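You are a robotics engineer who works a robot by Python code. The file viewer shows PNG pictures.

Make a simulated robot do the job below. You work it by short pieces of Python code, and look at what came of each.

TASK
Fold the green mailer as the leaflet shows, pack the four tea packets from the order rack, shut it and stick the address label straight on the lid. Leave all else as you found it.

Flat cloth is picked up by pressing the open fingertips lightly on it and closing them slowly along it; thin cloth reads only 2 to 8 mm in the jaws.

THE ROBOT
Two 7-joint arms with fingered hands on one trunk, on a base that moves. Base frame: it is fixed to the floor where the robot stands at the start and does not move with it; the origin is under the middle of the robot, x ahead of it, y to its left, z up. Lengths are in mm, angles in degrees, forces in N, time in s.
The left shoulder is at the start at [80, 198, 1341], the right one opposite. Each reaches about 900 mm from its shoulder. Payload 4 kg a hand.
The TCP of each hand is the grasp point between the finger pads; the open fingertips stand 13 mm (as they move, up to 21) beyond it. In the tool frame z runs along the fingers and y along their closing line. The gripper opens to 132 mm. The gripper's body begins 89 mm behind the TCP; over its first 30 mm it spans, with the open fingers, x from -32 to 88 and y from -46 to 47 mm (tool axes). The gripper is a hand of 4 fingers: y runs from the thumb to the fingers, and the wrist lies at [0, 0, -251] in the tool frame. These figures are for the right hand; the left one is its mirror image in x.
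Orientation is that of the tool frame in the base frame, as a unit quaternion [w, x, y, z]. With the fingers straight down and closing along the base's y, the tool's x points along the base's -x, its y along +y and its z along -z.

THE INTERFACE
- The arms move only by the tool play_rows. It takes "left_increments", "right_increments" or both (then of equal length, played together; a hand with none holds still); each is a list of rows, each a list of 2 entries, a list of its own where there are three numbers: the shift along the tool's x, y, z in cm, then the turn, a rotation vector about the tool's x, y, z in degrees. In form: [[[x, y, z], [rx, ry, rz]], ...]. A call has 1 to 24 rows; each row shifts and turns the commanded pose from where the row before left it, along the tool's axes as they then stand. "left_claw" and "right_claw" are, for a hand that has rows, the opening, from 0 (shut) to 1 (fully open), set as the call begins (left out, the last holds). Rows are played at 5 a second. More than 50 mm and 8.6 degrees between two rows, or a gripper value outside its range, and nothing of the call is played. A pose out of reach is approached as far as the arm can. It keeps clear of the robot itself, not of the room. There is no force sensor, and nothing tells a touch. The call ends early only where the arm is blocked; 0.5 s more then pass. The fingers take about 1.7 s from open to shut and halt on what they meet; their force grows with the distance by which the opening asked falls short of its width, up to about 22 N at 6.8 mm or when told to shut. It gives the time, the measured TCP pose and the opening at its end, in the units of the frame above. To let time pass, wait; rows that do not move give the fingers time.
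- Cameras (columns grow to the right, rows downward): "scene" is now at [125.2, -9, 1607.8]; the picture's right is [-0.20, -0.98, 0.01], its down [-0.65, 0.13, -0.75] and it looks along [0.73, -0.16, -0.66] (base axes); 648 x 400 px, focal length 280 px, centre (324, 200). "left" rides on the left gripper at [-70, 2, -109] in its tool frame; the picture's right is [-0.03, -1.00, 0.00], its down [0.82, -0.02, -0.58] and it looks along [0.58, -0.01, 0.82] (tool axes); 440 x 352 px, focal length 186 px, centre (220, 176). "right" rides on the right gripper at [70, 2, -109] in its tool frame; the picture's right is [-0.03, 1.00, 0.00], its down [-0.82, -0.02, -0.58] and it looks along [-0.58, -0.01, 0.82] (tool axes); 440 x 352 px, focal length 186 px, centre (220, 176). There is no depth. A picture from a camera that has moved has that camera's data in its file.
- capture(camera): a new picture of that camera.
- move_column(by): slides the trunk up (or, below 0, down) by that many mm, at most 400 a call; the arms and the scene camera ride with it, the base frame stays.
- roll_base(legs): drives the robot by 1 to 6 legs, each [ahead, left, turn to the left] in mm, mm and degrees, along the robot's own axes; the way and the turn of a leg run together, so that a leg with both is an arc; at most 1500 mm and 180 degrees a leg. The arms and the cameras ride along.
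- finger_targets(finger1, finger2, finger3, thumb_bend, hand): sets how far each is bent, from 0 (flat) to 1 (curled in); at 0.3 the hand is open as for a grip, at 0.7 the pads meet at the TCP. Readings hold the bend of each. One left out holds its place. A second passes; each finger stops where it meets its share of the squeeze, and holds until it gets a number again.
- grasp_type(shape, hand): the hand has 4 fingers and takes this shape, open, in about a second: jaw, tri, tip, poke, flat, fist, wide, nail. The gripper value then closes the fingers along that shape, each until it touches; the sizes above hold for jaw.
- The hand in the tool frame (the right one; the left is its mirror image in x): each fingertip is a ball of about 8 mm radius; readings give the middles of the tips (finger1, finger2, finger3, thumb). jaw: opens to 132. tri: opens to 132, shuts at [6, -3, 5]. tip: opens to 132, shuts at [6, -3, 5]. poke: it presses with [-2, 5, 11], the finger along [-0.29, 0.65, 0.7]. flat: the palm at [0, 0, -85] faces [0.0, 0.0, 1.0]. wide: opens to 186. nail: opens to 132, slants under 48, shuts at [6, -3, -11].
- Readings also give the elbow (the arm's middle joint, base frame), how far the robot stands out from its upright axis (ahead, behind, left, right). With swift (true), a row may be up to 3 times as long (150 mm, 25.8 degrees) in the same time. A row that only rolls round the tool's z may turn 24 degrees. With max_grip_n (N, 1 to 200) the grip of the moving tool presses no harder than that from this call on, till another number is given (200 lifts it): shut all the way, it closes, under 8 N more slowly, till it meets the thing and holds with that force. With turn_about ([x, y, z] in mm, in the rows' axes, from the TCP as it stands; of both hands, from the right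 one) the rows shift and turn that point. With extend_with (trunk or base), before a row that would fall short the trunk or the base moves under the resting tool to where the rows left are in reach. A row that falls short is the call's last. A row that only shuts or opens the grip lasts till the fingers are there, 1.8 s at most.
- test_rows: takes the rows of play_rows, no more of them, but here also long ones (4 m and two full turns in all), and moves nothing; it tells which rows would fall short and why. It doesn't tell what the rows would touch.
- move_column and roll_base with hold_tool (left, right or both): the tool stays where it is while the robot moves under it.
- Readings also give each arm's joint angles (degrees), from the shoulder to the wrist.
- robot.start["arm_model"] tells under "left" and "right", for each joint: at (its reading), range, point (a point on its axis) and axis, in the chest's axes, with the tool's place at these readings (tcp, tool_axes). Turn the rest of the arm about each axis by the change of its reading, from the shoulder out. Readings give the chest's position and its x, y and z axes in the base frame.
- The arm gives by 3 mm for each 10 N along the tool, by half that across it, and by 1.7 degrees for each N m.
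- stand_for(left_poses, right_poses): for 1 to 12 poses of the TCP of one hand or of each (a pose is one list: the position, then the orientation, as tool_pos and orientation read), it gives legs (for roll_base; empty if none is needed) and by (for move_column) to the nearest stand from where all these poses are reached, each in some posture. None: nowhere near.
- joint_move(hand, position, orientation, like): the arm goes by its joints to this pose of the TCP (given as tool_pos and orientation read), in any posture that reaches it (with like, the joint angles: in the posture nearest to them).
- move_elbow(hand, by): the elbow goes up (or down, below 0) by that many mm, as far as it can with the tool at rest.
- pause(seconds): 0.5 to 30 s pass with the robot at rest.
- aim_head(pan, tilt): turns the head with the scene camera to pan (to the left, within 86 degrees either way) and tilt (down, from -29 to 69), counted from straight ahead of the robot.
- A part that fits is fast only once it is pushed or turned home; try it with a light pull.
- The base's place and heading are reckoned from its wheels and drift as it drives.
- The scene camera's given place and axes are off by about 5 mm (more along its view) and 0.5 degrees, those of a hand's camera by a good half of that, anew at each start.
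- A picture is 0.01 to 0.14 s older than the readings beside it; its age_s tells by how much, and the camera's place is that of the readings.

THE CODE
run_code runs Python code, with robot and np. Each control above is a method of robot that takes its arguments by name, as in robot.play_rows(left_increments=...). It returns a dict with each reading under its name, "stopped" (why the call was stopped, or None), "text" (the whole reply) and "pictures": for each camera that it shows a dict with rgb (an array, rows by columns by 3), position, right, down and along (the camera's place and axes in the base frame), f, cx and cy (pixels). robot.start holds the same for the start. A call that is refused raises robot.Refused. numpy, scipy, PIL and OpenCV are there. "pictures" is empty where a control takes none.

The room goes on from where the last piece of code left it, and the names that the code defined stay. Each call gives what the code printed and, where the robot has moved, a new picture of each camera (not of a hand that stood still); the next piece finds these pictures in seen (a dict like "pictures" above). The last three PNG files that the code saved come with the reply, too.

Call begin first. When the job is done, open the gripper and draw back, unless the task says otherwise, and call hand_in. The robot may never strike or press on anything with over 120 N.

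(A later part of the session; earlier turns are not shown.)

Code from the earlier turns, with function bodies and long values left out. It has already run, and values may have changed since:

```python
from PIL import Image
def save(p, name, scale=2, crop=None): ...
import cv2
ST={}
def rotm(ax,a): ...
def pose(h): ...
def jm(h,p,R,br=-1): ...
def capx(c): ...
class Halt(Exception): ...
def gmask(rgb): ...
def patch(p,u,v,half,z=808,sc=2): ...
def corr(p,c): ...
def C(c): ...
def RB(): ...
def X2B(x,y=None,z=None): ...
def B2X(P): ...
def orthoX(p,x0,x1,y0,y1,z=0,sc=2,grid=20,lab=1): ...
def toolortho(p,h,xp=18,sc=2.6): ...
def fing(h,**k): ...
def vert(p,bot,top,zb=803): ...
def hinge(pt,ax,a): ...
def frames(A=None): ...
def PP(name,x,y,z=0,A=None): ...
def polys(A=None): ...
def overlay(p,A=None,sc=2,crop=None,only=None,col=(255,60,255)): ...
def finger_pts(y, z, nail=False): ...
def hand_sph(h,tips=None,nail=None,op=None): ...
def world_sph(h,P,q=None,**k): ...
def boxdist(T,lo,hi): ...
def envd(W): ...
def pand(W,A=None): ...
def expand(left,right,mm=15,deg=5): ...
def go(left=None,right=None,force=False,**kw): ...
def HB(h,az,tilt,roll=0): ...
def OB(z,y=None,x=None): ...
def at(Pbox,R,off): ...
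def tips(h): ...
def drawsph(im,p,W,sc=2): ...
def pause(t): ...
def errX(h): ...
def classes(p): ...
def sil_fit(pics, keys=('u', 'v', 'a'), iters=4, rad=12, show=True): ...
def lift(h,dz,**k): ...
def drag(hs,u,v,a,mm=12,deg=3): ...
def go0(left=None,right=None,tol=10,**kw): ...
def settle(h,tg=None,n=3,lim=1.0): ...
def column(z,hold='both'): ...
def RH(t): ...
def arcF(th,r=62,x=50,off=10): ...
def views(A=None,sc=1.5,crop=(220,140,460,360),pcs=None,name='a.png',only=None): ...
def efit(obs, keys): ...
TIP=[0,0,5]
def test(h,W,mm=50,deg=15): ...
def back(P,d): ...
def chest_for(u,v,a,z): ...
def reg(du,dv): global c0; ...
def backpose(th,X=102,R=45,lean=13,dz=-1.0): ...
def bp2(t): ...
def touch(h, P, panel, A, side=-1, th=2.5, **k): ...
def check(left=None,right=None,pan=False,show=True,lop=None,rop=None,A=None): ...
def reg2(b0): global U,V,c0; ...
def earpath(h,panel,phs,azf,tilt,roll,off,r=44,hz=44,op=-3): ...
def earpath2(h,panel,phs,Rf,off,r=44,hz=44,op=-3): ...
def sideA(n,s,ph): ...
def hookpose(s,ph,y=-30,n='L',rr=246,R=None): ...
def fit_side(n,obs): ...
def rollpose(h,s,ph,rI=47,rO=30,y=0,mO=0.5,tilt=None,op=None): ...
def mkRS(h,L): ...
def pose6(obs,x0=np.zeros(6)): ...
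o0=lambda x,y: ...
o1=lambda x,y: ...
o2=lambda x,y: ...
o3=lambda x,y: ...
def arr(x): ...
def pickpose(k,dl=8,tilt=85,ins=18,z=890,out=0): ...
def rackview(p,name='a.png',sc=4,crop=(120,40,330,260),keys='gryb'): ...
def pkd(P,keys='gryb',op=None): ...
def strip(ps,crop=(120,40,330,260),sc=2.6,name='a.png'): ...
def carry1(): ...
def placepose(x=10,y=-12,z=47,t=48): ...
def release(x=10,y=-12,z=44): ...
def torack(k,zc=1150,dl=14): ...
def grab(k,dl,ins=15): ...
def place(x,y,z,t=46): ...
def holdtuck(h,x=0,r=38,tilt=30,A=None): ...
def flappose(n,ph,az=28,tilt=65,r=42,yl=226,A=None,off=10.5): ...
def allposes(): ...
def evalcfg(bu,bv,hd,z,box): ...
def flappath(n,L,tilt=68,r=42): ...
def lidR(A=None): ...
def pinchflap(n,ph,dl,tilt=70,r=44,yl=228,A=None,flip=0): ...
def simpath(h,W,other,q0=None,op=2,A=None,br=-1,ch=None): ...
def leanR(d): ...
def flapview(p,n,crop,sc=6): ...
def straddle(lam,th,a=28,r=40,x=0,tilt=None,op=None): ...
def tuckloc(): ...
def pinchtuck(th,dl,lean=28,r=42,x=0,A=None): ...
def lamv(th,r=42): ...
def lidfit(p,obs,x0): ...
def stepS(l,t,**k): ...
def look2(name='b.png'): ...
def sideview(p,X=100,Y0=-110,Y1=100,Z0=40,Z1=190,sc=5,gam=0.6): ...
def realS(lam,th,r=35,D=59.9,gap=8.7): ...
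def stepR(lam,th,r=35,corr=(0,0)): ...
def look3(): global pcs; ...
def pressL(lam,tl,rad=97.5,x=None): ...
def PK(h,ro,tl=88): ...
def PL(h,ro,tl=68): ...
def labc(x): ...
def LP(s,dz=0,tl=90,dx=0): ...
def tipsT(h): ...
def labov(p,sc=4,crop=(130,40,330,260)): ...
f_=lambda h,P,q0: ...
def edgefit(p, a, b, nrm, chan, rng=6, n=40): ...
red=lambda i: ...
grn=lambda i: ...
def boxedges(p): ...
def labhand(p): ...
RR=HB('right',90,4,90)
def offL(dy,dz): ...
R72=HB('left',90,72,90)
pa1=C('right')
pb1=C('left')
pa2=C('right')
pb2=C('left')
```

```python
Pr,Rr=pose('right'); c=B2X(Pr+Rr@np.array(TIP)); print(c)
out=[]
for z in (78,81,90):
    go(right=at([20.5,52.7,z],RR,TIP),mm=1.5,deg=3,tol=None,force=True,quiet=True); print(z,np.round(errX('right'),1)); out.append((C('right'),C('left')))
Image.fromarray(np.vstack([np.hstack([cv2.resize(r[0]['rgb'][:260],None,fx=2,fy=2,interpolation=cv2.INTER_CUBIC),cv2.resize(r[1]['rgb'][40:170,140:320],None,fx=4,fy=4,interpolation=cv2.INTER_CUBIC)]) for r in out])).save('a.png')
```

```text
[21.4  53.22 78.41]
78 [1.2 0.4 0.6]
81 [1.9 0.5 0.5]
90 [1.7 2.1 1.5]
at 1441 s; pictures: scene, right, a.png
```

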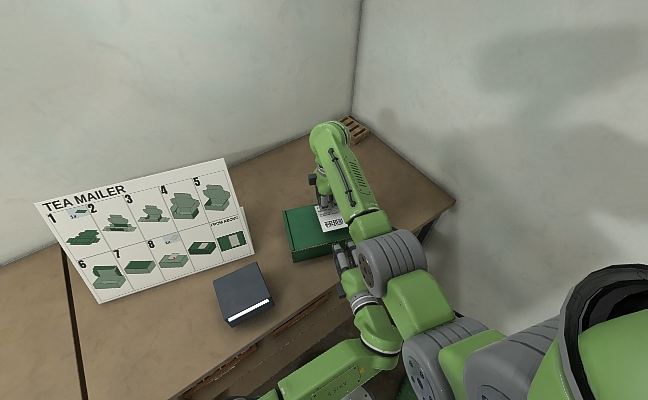

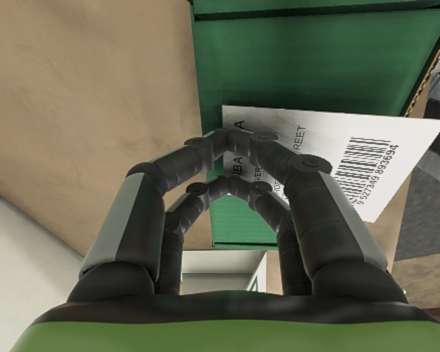

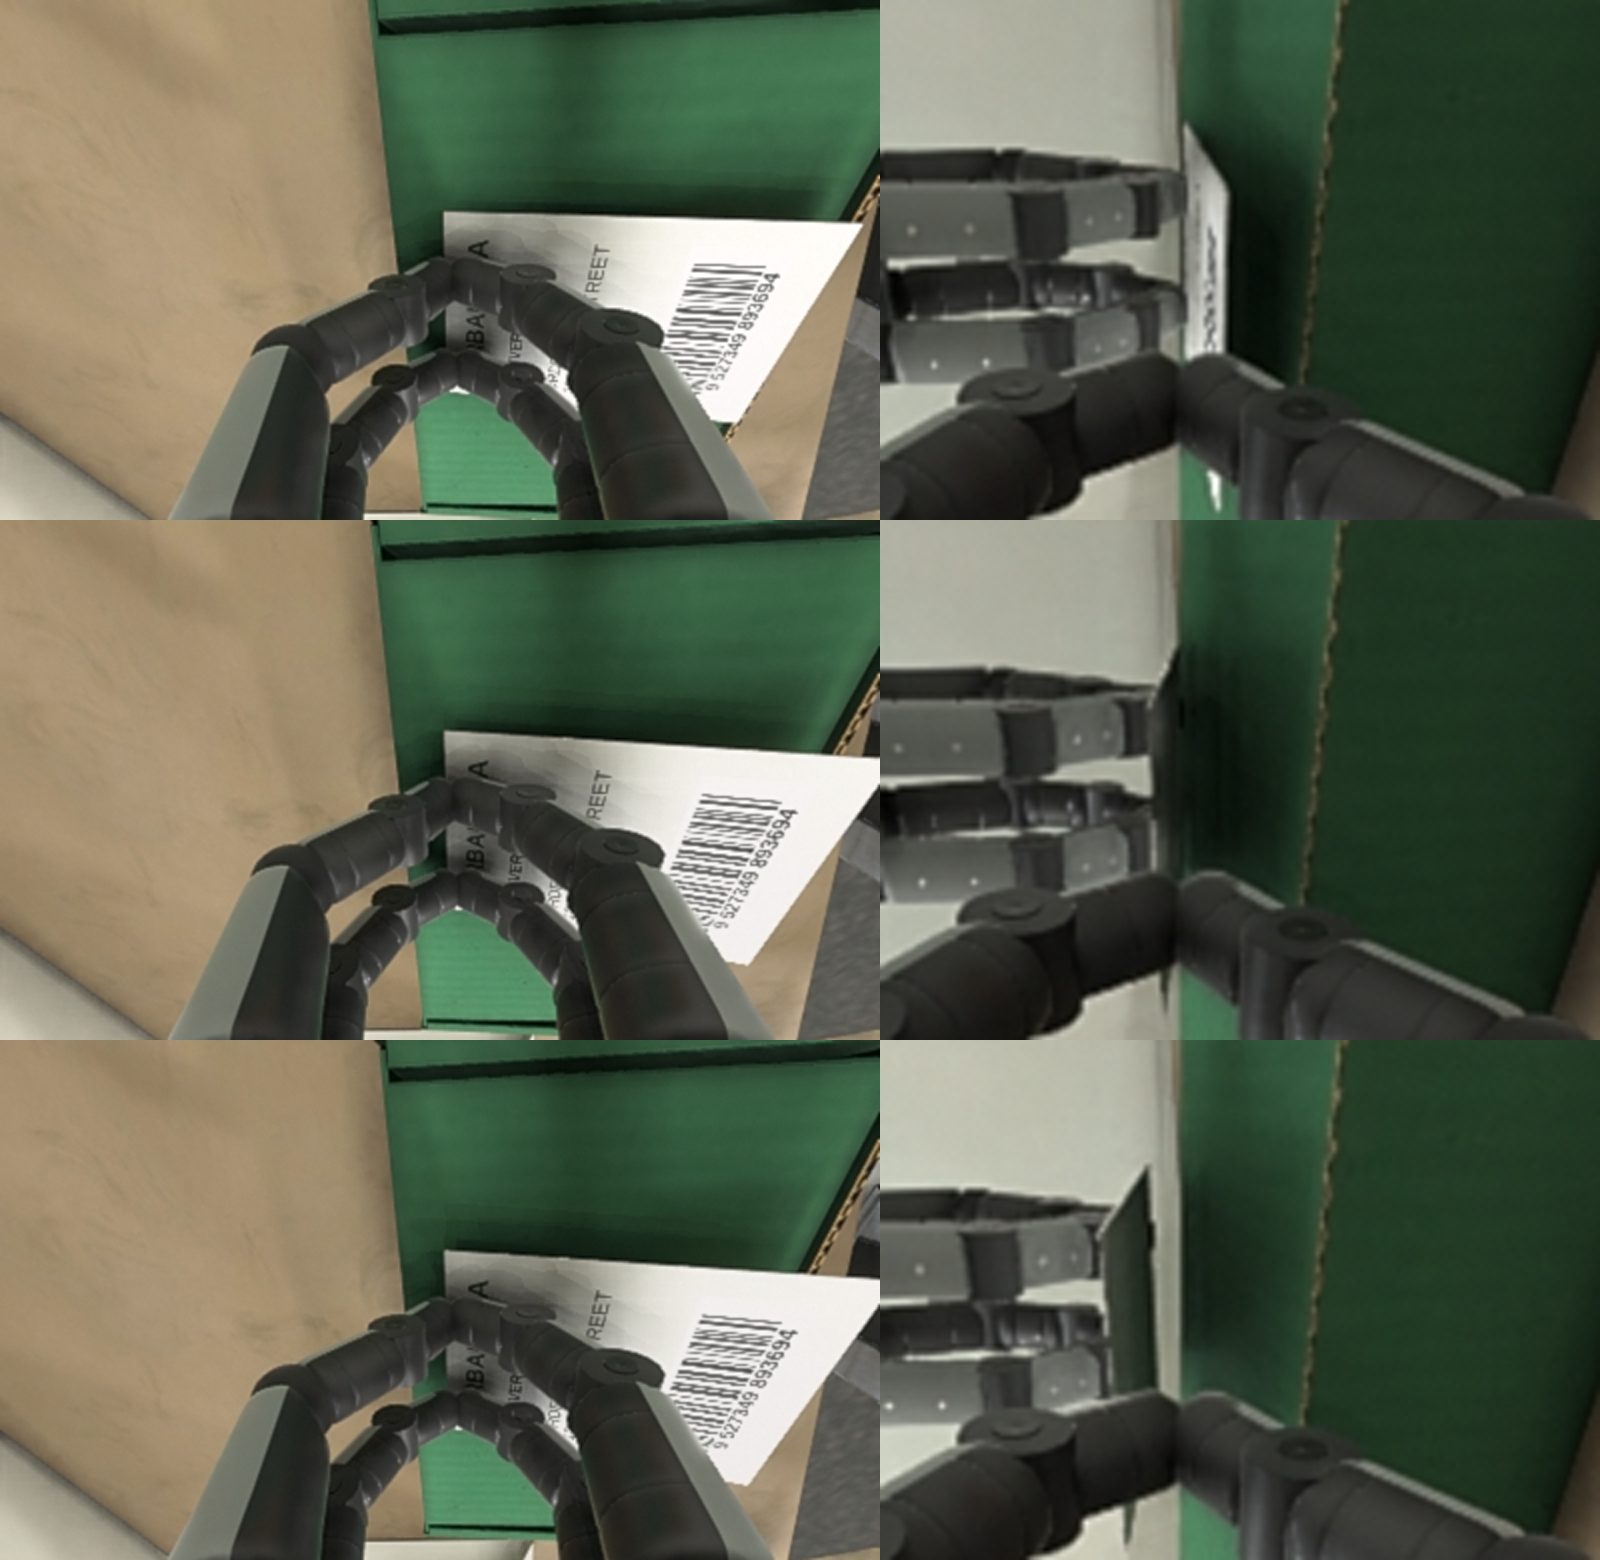

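```python
print(ST['right_bend'],ST['right_fingertips'])
RR2=HB('right',90,11,90)
W=[at([20.3,52.3,82],RR,TIP),at([20.3,52.3,80],RR2,TIP),at([20.3,52.3,76.5],RR2,TIP)]
mn=check(right=W,rop=0); test('right',W); save(C('left'),'a.png',10,(185,60,250,190))
```

```text
[0.71, 0.71, 0.72, 0.7] [[18.1, 5.2, 5.2], [-18.1, 7.0, 4.9], [-17.9, -3.1, 3.6], [17.8, -4.0, 5.1]]
check {} ik {'right': 0.0} {'right': [-10, 10, 51, 41, 35, -111, -139]}
every row is in reach
at 1441 s; pictures: scene, a.png
```

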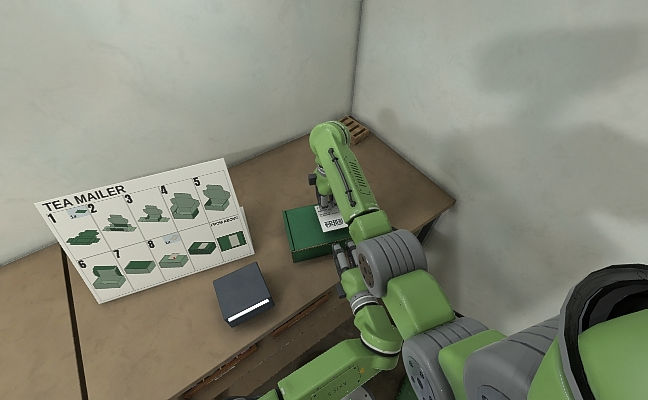

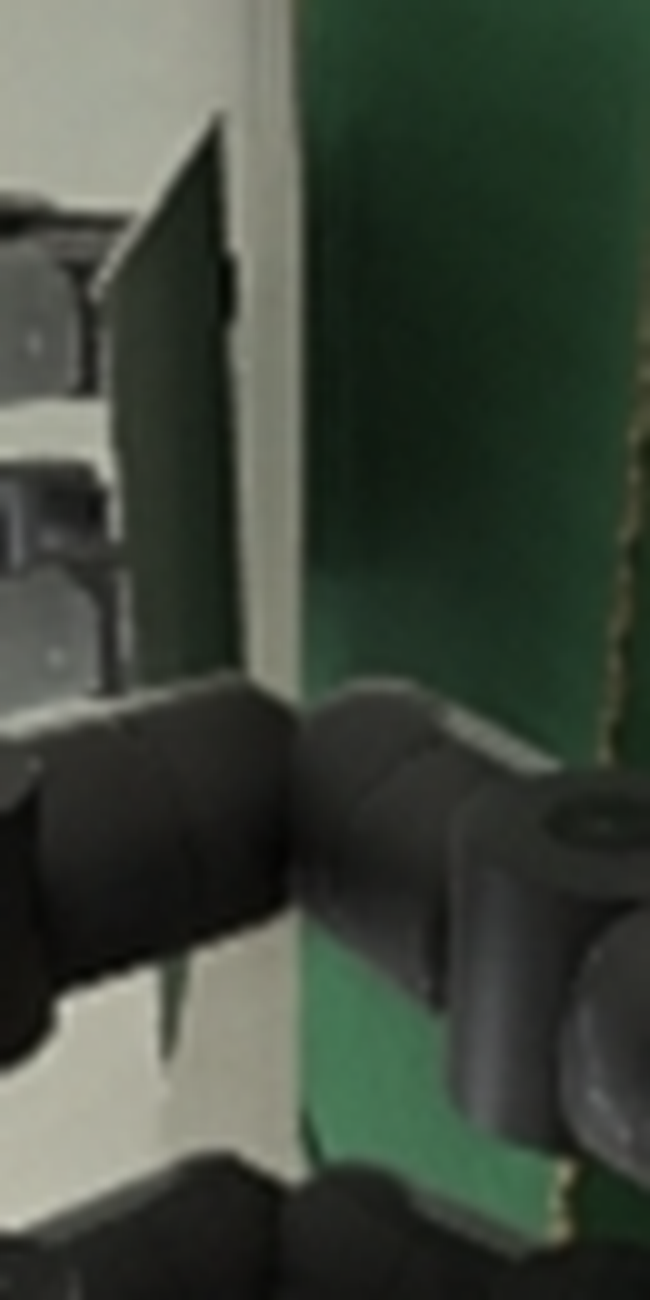

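```python
go(right=at([20.3,52.3,84],RR2,TIP),mm=2,deg=2,tol=None,force=True,quiet=True); settle('right',lim=0.8)
Pr,Rr=pose('right'); print(np.round(B2X(Pr+Rr@np.array(TIP)),1))
go(right=at([20.3,52.3,77],RR2,TIP),mm=1.5,deg=2,tol=None,force=True,quiet=True); print(np.round(errX('right'),1),np.round(tips('right'),1))
pA=C('right'); Image.fromarray(orthoX(pA,-130,130,-100,100,z=70,sc=4)).save('b.png'); save(C('left'),'a.png',6,(160,40,290,190))
```

```text
[20.5 53.  84. ]
[-0.2 -0.9  0.7] [[38.2 46.3 76.5]
 [ 2.3 44.7 77.4]
 [ 2.3 54.4 79.7]
 [38.  55.3 78.4]]
at 1445 s; pictures: scene, right, b.png, a.png
```

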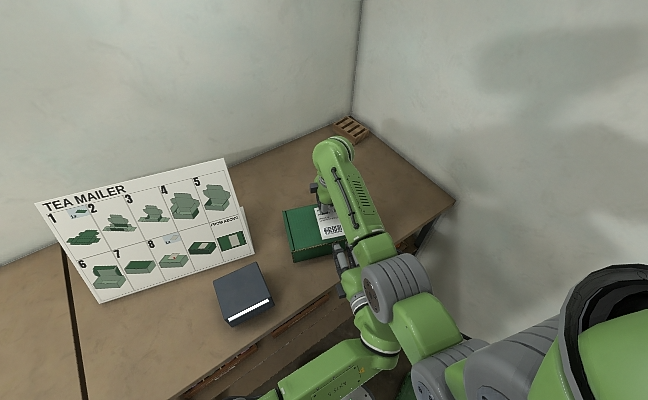

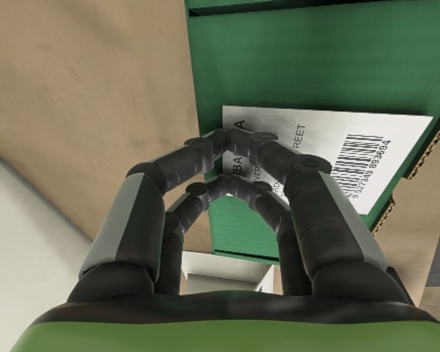

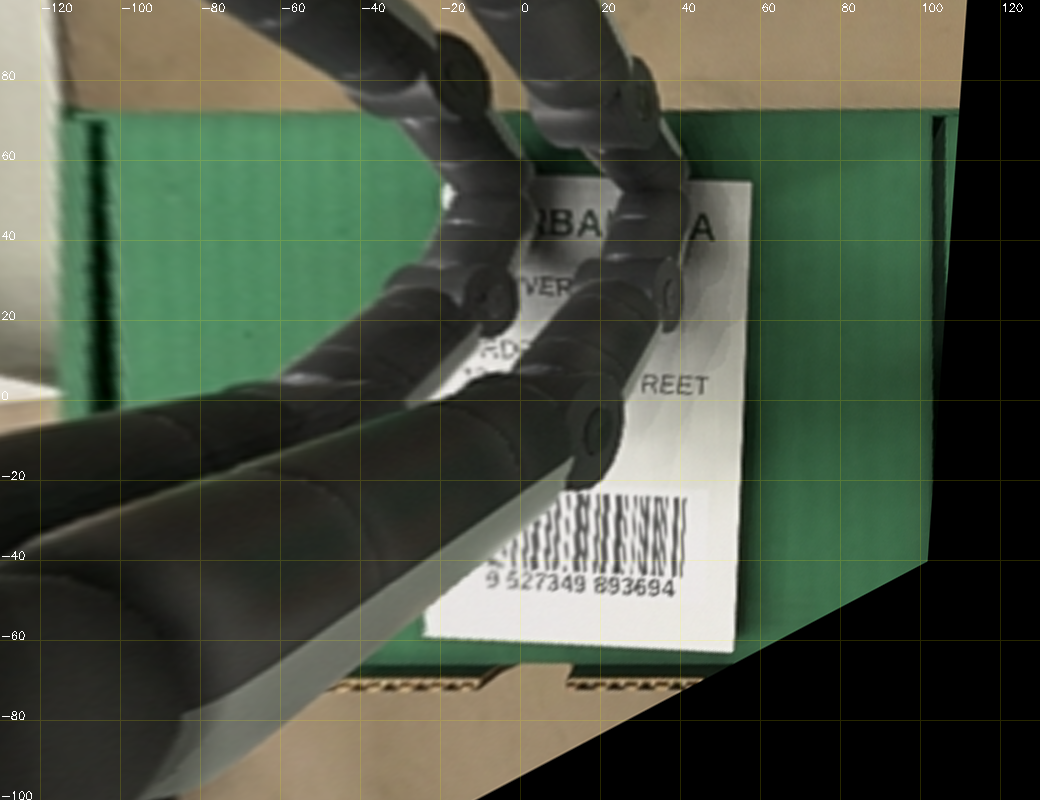

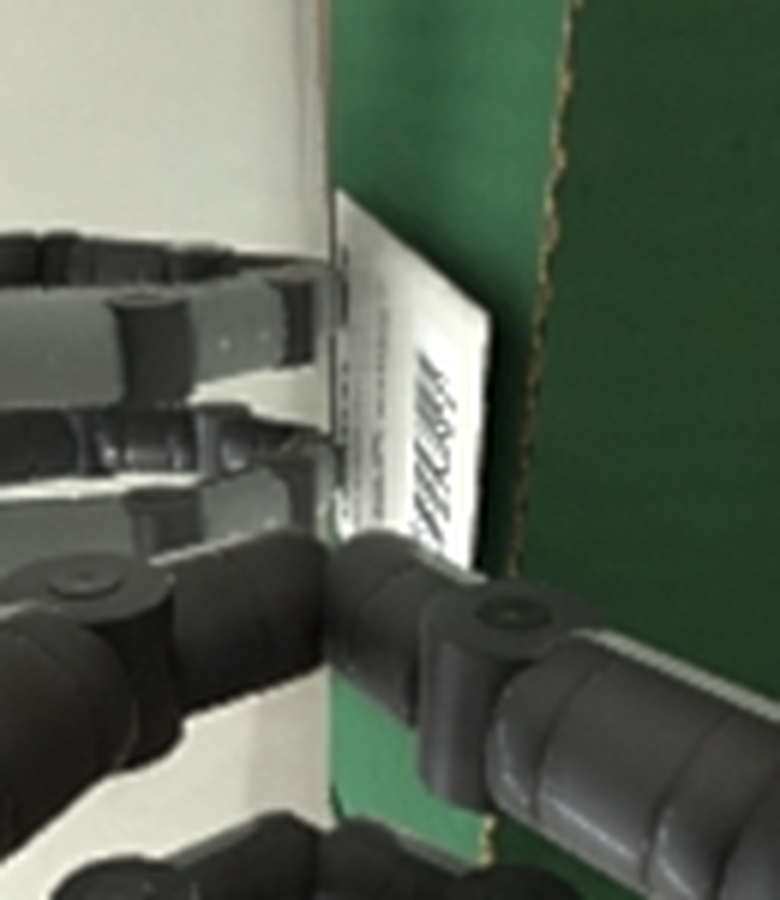

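```python
def labfit(p,z_far=70.5,z_near=72):
    zz=lambda y:z_near+(z_far-z_near)*(y+58)/114
    r=edgefit(p,[57,-52,zz(-52)],[57,50,zz(50)],[1,0,0],red,7); n=edgefit(p,[-12,-59,z_near],[48,-59,z_near],[0,1,0],red,5.5); f=edgefit(p,[45,55.5,z_far],[54,55.5,z_far],[0,1,0],red,4)
    b_=edgefit(p,[48,72,70],[95,72,70],[0,1,0],red,4); b2=edgefit(p,[-95,72,70],[-55,72,70],[0,1,0],red,4)
    print('right X %.1f..%.1f yaw %.2f'%(57+r[0],57+r[1],np.degrees(-(r[1]-r[0])/102)),r[2],'| near Y %.1f..%.1f yaw %.2f'%(-59+n[0],-59+n[1],np.degrees((n[1]-n[0])/60)),n[2],'| far Y %.1f'%(55.5+(f[0]+f[1])/2),'| back %.1f %.1f'%(72+(b2[0]+b2[1])/2,72+(b_[0]+b_[1])/2))
labfit(pA,70.5,73)
go(right=at([20.3,52.3,81],RR2,TIP),mm=1.5,deg=2,tol=None,force=True,quiet=True)
RR3=RB()@rotm([0,0,1],np.radians(2))@RB().T@RR2
T3=at([20.8,53.6,81],RR3,TIP); go(right=T3,mm=1.5,deg=1,tol=None,force=True,quiet=True); print(np.round(errX('right'),1),np.round(tips('right'),1))
pA=C('right'); labfit(pA,73.5,77); Image.fromarray(orthoX(pA,-130,130,-100,100,z=74,sc=4)).save('b.png'); save(C('left'),'a.png',6,(160,40,290,190))
```

```text
right X 54.6..58.1 yaw -1.97 40 | near Y -57.5..-60.7 yaw -3.12 40 | far Y 54.7 | back 72.2 72.7
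[1.1 0.3 0.4] [[40.1 49.4 80.2]
 [ 2.9 45.6 81.1]
 [ 3.9 56.1 83.4]
 [39.5 58.4 82.1]]
right X 56.5..59.3 yaw -1.57 40 | near Y nan..nan yaw nan 1 | far Y 56.0 | back 71.5 71.7
at 1447 s; pictures: scene, b.png, a.png
```

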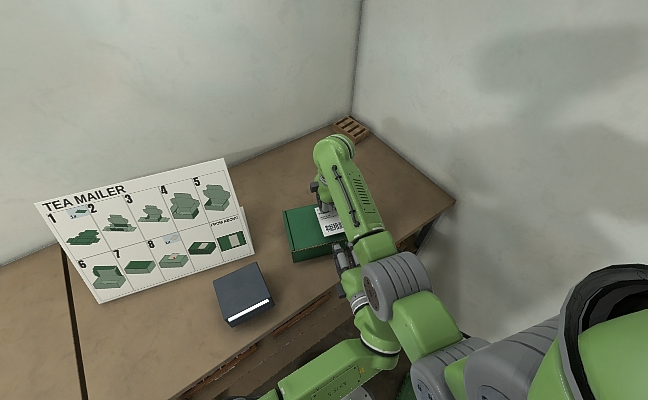

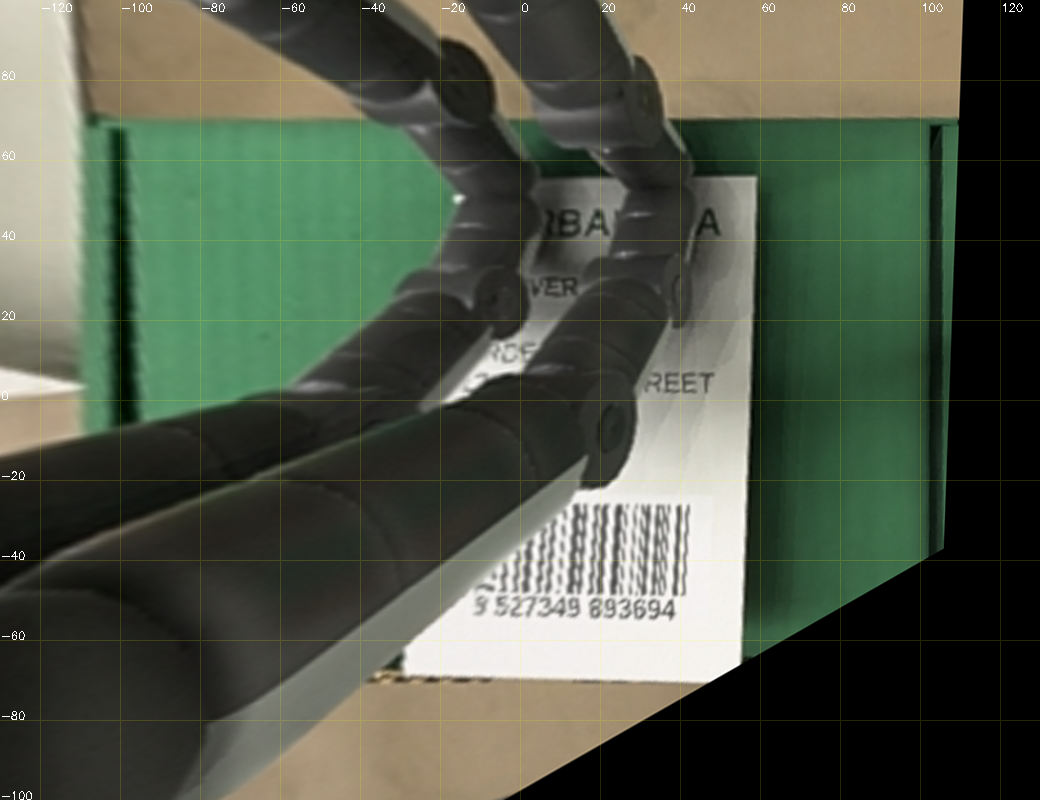

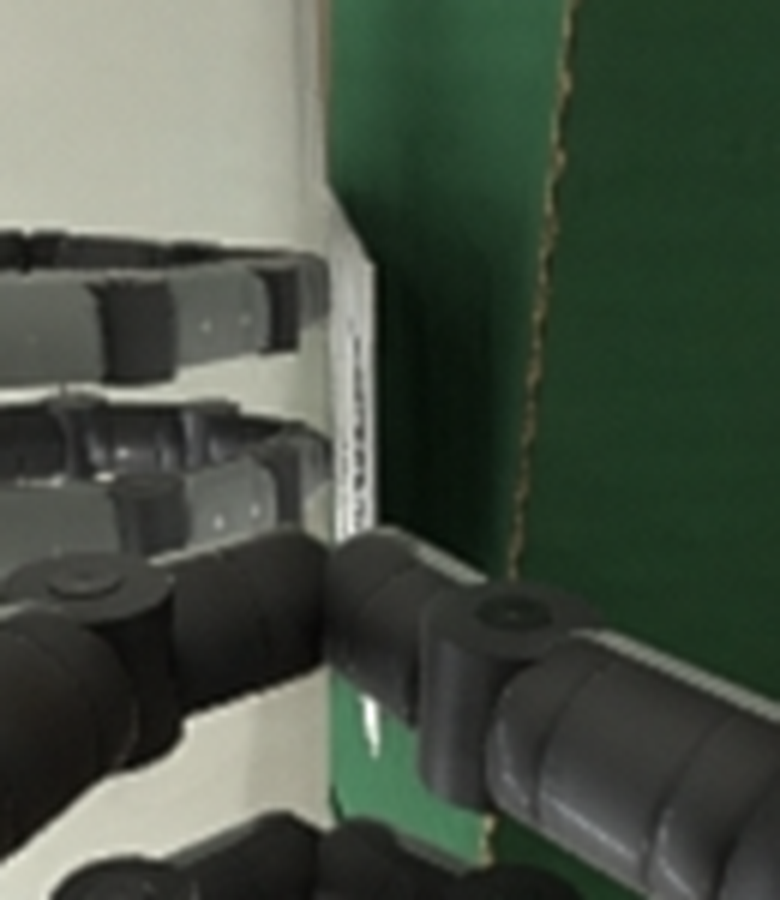

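```python
T3=at([20.8,53.6,77],RR3,TIP); go(right=T3,mm=1.0,deg=1,tol=None,force=True,quiet=True); print(np.round(errX('right'),1),np.round(tips('right'),1))
pA=C('right'); labfit(pA,70.5,73); Image.fromarray(orthoX(pA,-130,130,-100,100,z=70,sc=4)).save('b.png'); save(C('left'),'a.png',6,(160,40,290,190))
```

```text
[-0.4  0.8  0.3] [[38.7 49.9 76.1]
 [ 3.1 48.  77.3]
 [ 2.5 56.7 79.2]
 [38.1 58.9 78. ]]
right X 60.6..60.7 yaw -0.04 38 | near Y -58.5..-59.3 yaw -0.84 40 | far Y 57.3 | back 71.7 72.2
at 1449 s; pictures: scene, b.png, a.png
```

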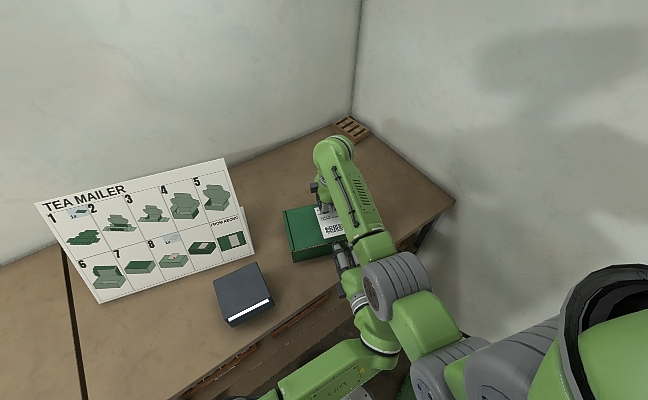

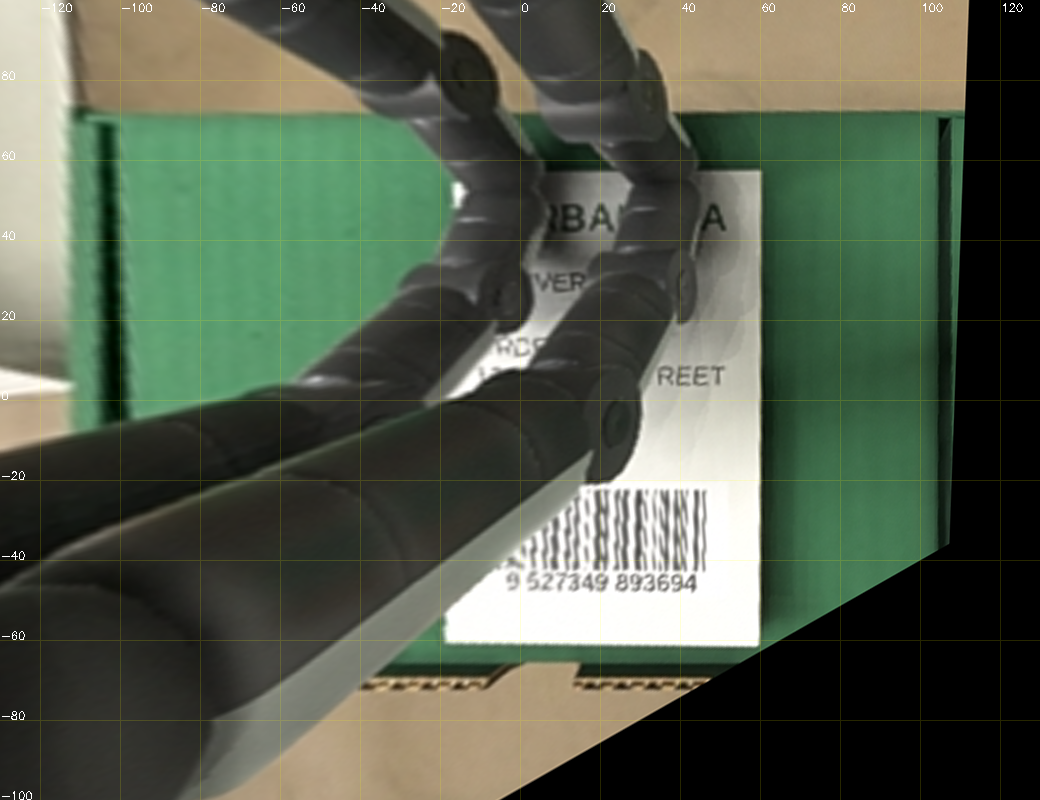

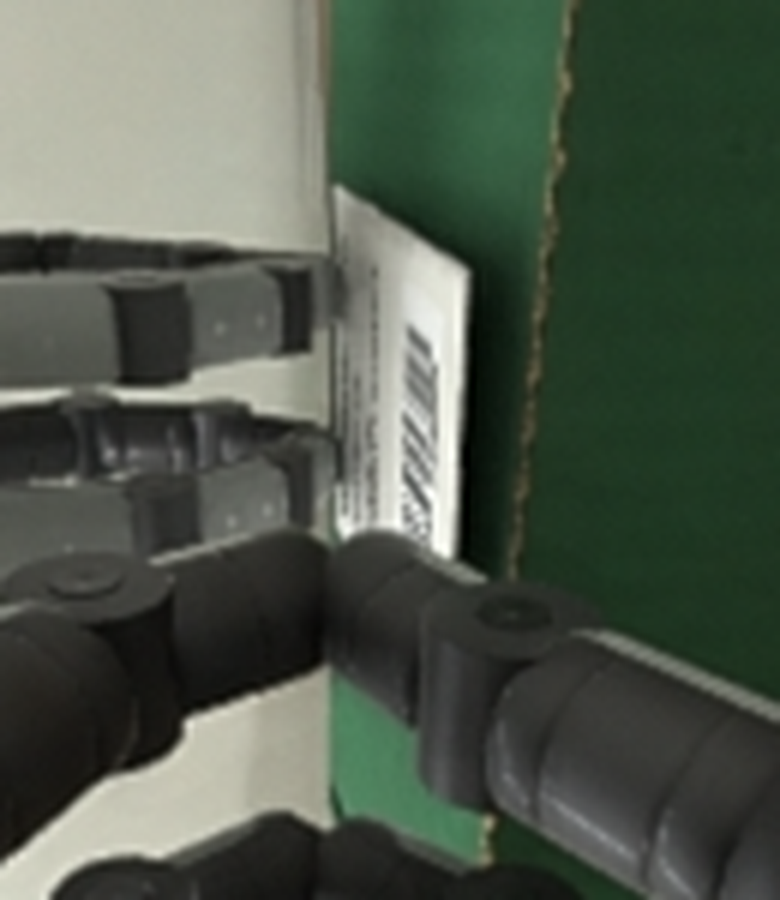

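```python
T3=at([20.8,53.6,74.5],RR3,TIP); go(right=T3,mm=1.0,deg=1,tol=None,force=True,quiet=True); print(np.round(errX('right'),1))
pA=C('right'); labfit(pA,70.5,71)
fing('right',finger1=0.71,finger2=0.71,finger3=0.66,thumb_bend=0.66); print(np.round(errX('right'),1),np.round(tips('right'),1))
pA=C('right'); labfit(pA,70.3,68); Image.fromarray(orthoX(pA,-130,130,-100,100,z=69,sc=4)).save('b.png'); save(C('left'),'a.png',6,(160,40,290,190))
```

```text
[-0.4  1.2  2.7]
right X 61.1..60.7 yaw 0.23 38 | near Y -59.2..-59.5 yaw -0.31 40 | far Y 57.7 | back 71.6 72.0
[0.7, 0.71, 0.67, 0.65] [[18.4, 8.1, 3.6], [-17.5, 5.8, 3.8], [-18.1, -14.5, 5.0], [18.1, -15.0, 4.8]]
[-0.9  1.4  3. ] [[38.5 47.3 77.3]
 [ 2.5 48.6 77.5]
 [ 1.4 68.7 80.3]
 [37.5 70.2 80.6]]
right X 52.0..58.6 yaw -3.66 40 | near Y -52.6..-56.4 yaw -3.57 24 | far Y 52.9 | back 70.6 70.9
at 1451 s; pictures: scene, right, b.png, a.png
```

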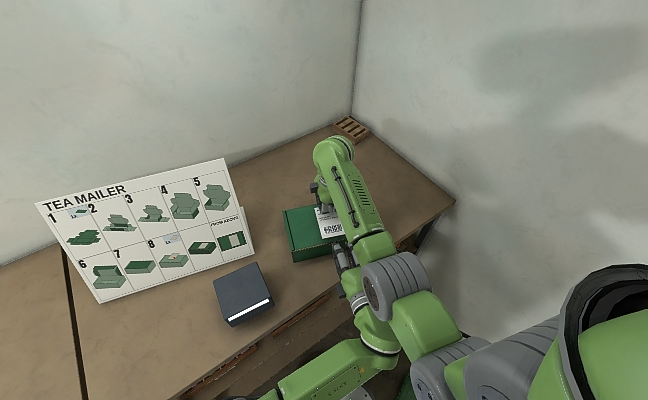

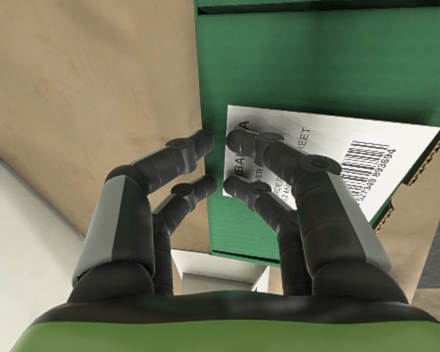

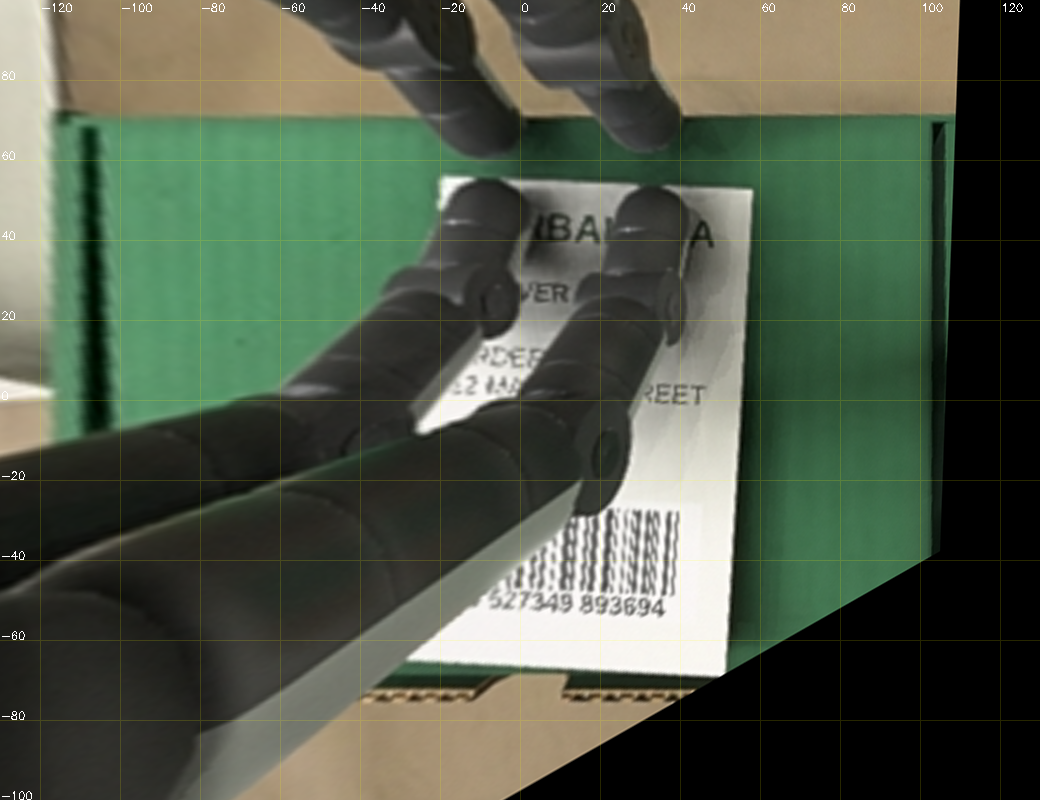

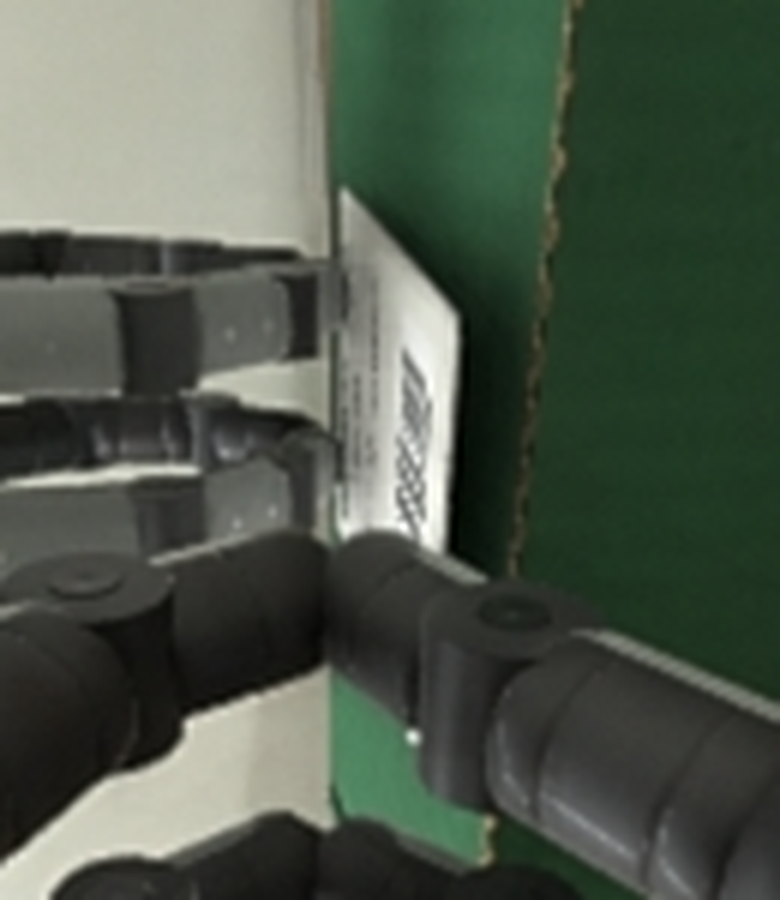

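```python
def Rz(d): return RB()@rotm([0,0,1],np.radians(d))@RB().T
RR4=Rz(4.5)@RR2
T3=at([21.6,55.0,76],RR4,TIP); go(right=T3,mm=0.7,deg=0.7,tol=None,force=True,quiet=True); print(np.round(errX('right'),1),np.round(tips('right'),1))
def labfar(p):
    a=edgefit(p,[-19,55,70.3],[-14,55,70.3],[0,1,0],red,4); b_=edgefit(p,[45,55,70.3],[54,55,70.3],[0,1,0],red,4); m=edgefit(p,[5,55,70.3],[20,55,70.3],[0,1,0],red,4)
    print('far edge',np.round([55+np.mean(a[:2]),55+np.mean(m[:2]),55+np.mean(b_[:2])],1))
pA=C('right'); labfit(pA,70.3,76); labfar(pA); Image.fromarray(orthoX(pA,-130,130,-100,100,z=70,sc=4)).save('b.png'); save(C('left'),'a.png',6,(160,40,290,190))
```

```text
[-1.5  2.2  2.5] [[38.5 48.5 77.1]
 [ 1.8 49.3 76.8]
 [ 1.  70.1 81.5]
 [37.1 73.1 81.6]]
right X 57.6..58.6 yaw -0.59 40 | near Y -59.5..-60.9 yaw -1.33 40 | far Y 55.7 | back 70.8 71.1
far edge [56.4 56.1 55.7]
at 1452 s; pictures: scene, b.png, a.png
```

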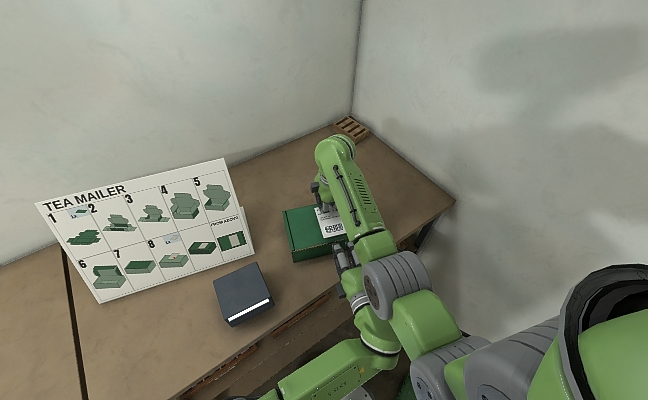

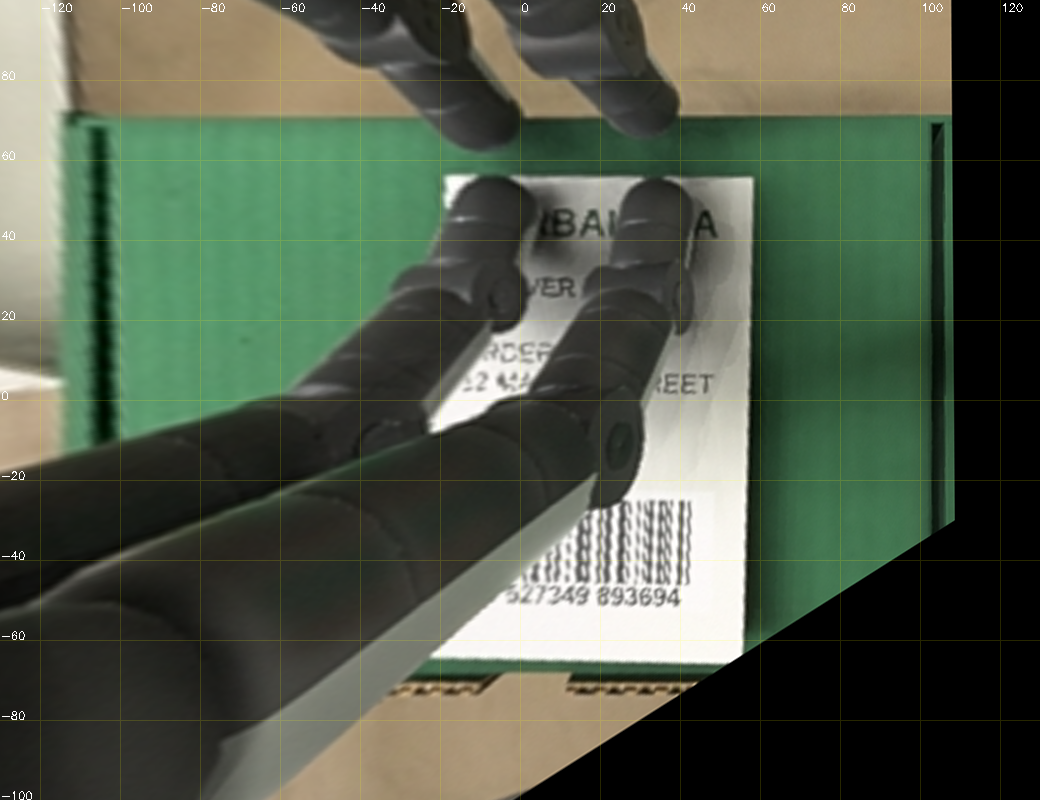

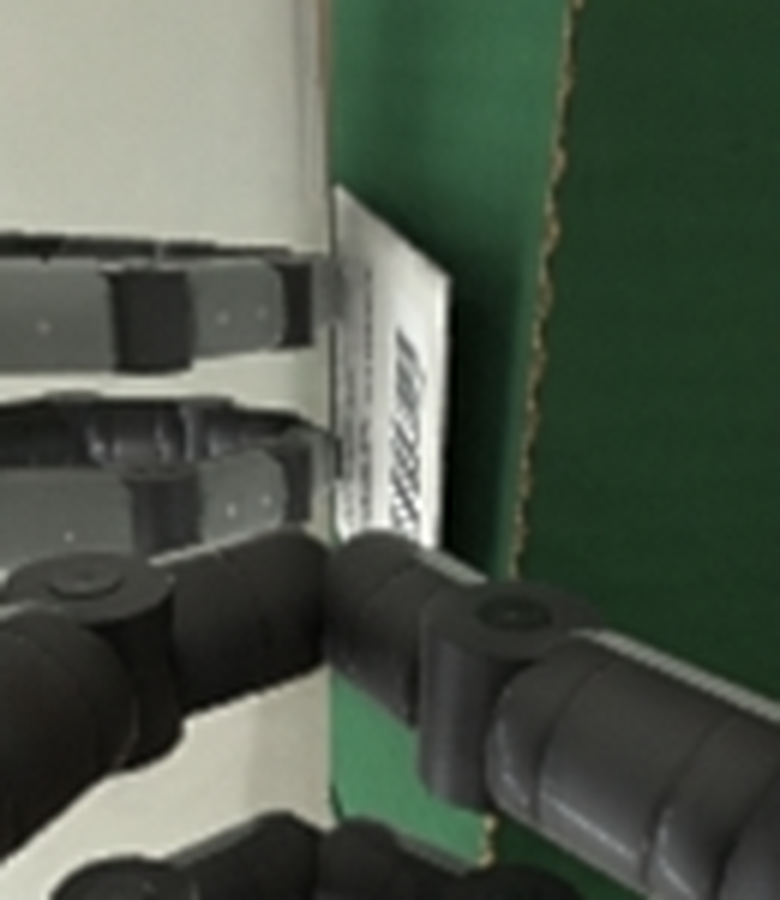

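```python
RR4=Rz(5.1)@RR2; out=[]
for z in (77.5,80,83):
    go(right=at([21.6,55.0,z],RR4,TIP),mm=0.8,deg=0.7,tol=None,force=True,quiet=True); print(z,np.round(errX('right'),1)); out.append((C('right'),C('left'))); labfar(out[-1][0])
Image.fromarray(np.vstack([np.hstack([cv2.resize(r[0]['rgb'][:260],None,fx=2,fy=2,interpolation=cv2.INTER_CUBIC),cv2.resize(r[1]['rgb'][40:170,140:320],None,fx=4,fy=4,interpolation=cv2.INTER_CUBIC)]) for r in out])).save('a.png')
```

```text
77.5 [-1.5  0.9  2. ]
far edge [56.2 56.  55.6]
80 [ 0.4 -0.2  0.6]
far edge [55.4 54.1 53.6]
83 [ 0.2 -1.  -0. ]
far edge [54.8 57.1 58.3]
at 1455 s; pictures: scene, right, a.png
```

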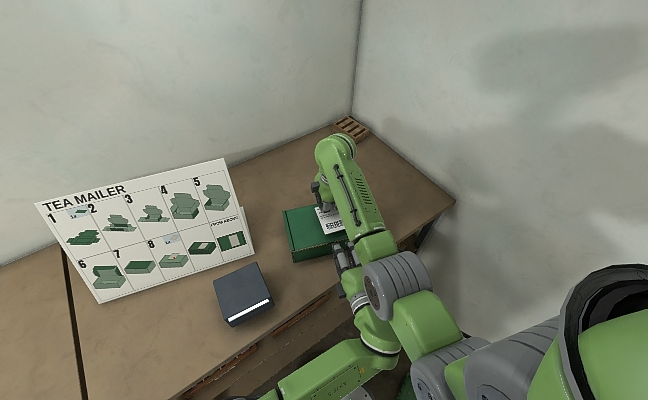

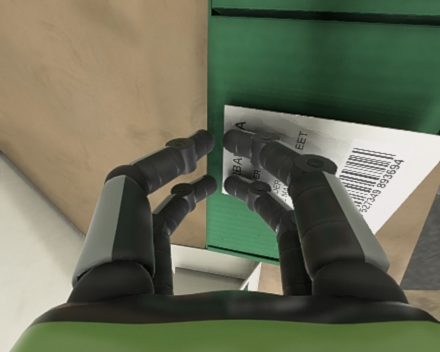

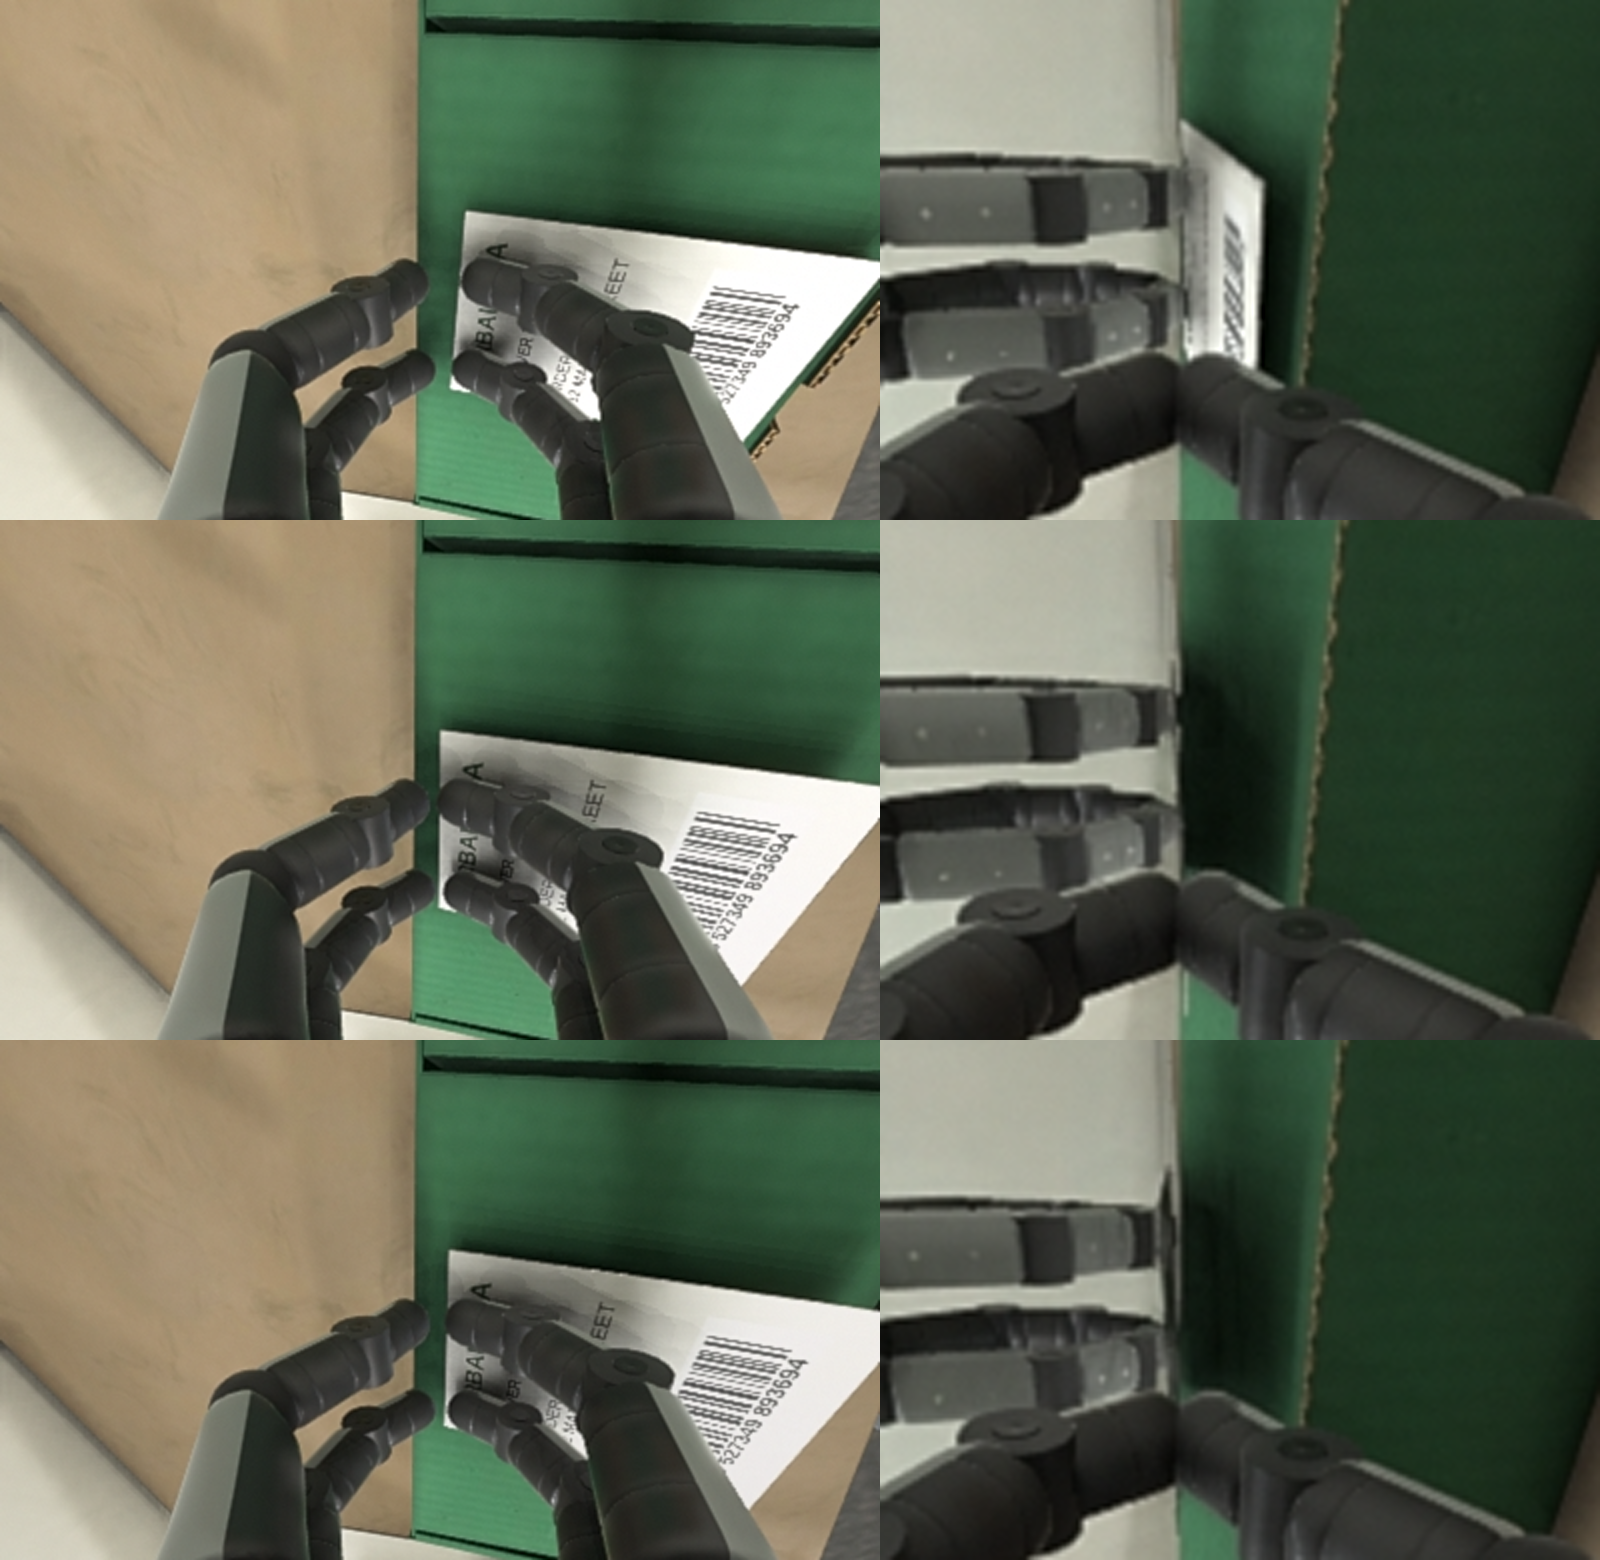

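```python
for z in (80,77.5,76):
    go(right=at([21.6,55.0,z],RR4,TIP),mm=0.8,deg=0.7,tol=None,force=True,quiet=True); print(z,np.round(errX('right'),1),ST['right_fingertips'][:2])
pA=C('right'); labfit(pA,70.3,77); labfar(pA); Image.fromarray(orthoX(pA,-130,130,-100,100,z=70,sc=4)).save('b.png')
UT=np.array([0,48,5.])
for az in (70,60,50):
    Rl=HB('left',az,40,90)
    W=[at([-10,-130,110],HB('left',az+5,72,90),TIP),at([0,-70,135],Rl,UT),at([19,-32,115],Rl,UT),at([19,-32,74],Rl,UT)]
    print(az); check(left=W,lop=80); test('left',W)
```

```text
80 [ 0.8 -0.4  1. ] [[17.8, 5.7, 3.7], [-17.5, 6.5, 4.3]]
77.5 [0.2 2.1 1.2] [[17.8, 5.7, 3.7], [-17.5, 6.5, 4.3]]
76 [2.  1.6 2.2] [[17.9, 7.0, 3.2], [-17.5, 4.9, 3.2]]
right X 52.8..66.4 yaw -7.63 22 | near Y -58.9..-65.0 yaw -5.84 31 | far Y 59.1 | back 70.6 70.9
far edge [53.6 56.7  nan]
70
check {'l.table': 7, 'hands': -8} ik {'left': 0.2} {'left': [-45, -20, 53, 65, 0, -75, 54]}
every row is in reach
60
check {'l.table': 7, 'hands': 12} ik {'left': 0.2} {'left': [-40, -26, 61, 62, 8, -67, 35]}
every row is in reach
50
check {'l.table': 7, 'hands': 9} ik {'left': 0.3} {'left': [-34, -32, 73, 51, 17, -61, 15]}
every row is in reach
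at 1458 s; pictures: scene, right, b.png
```

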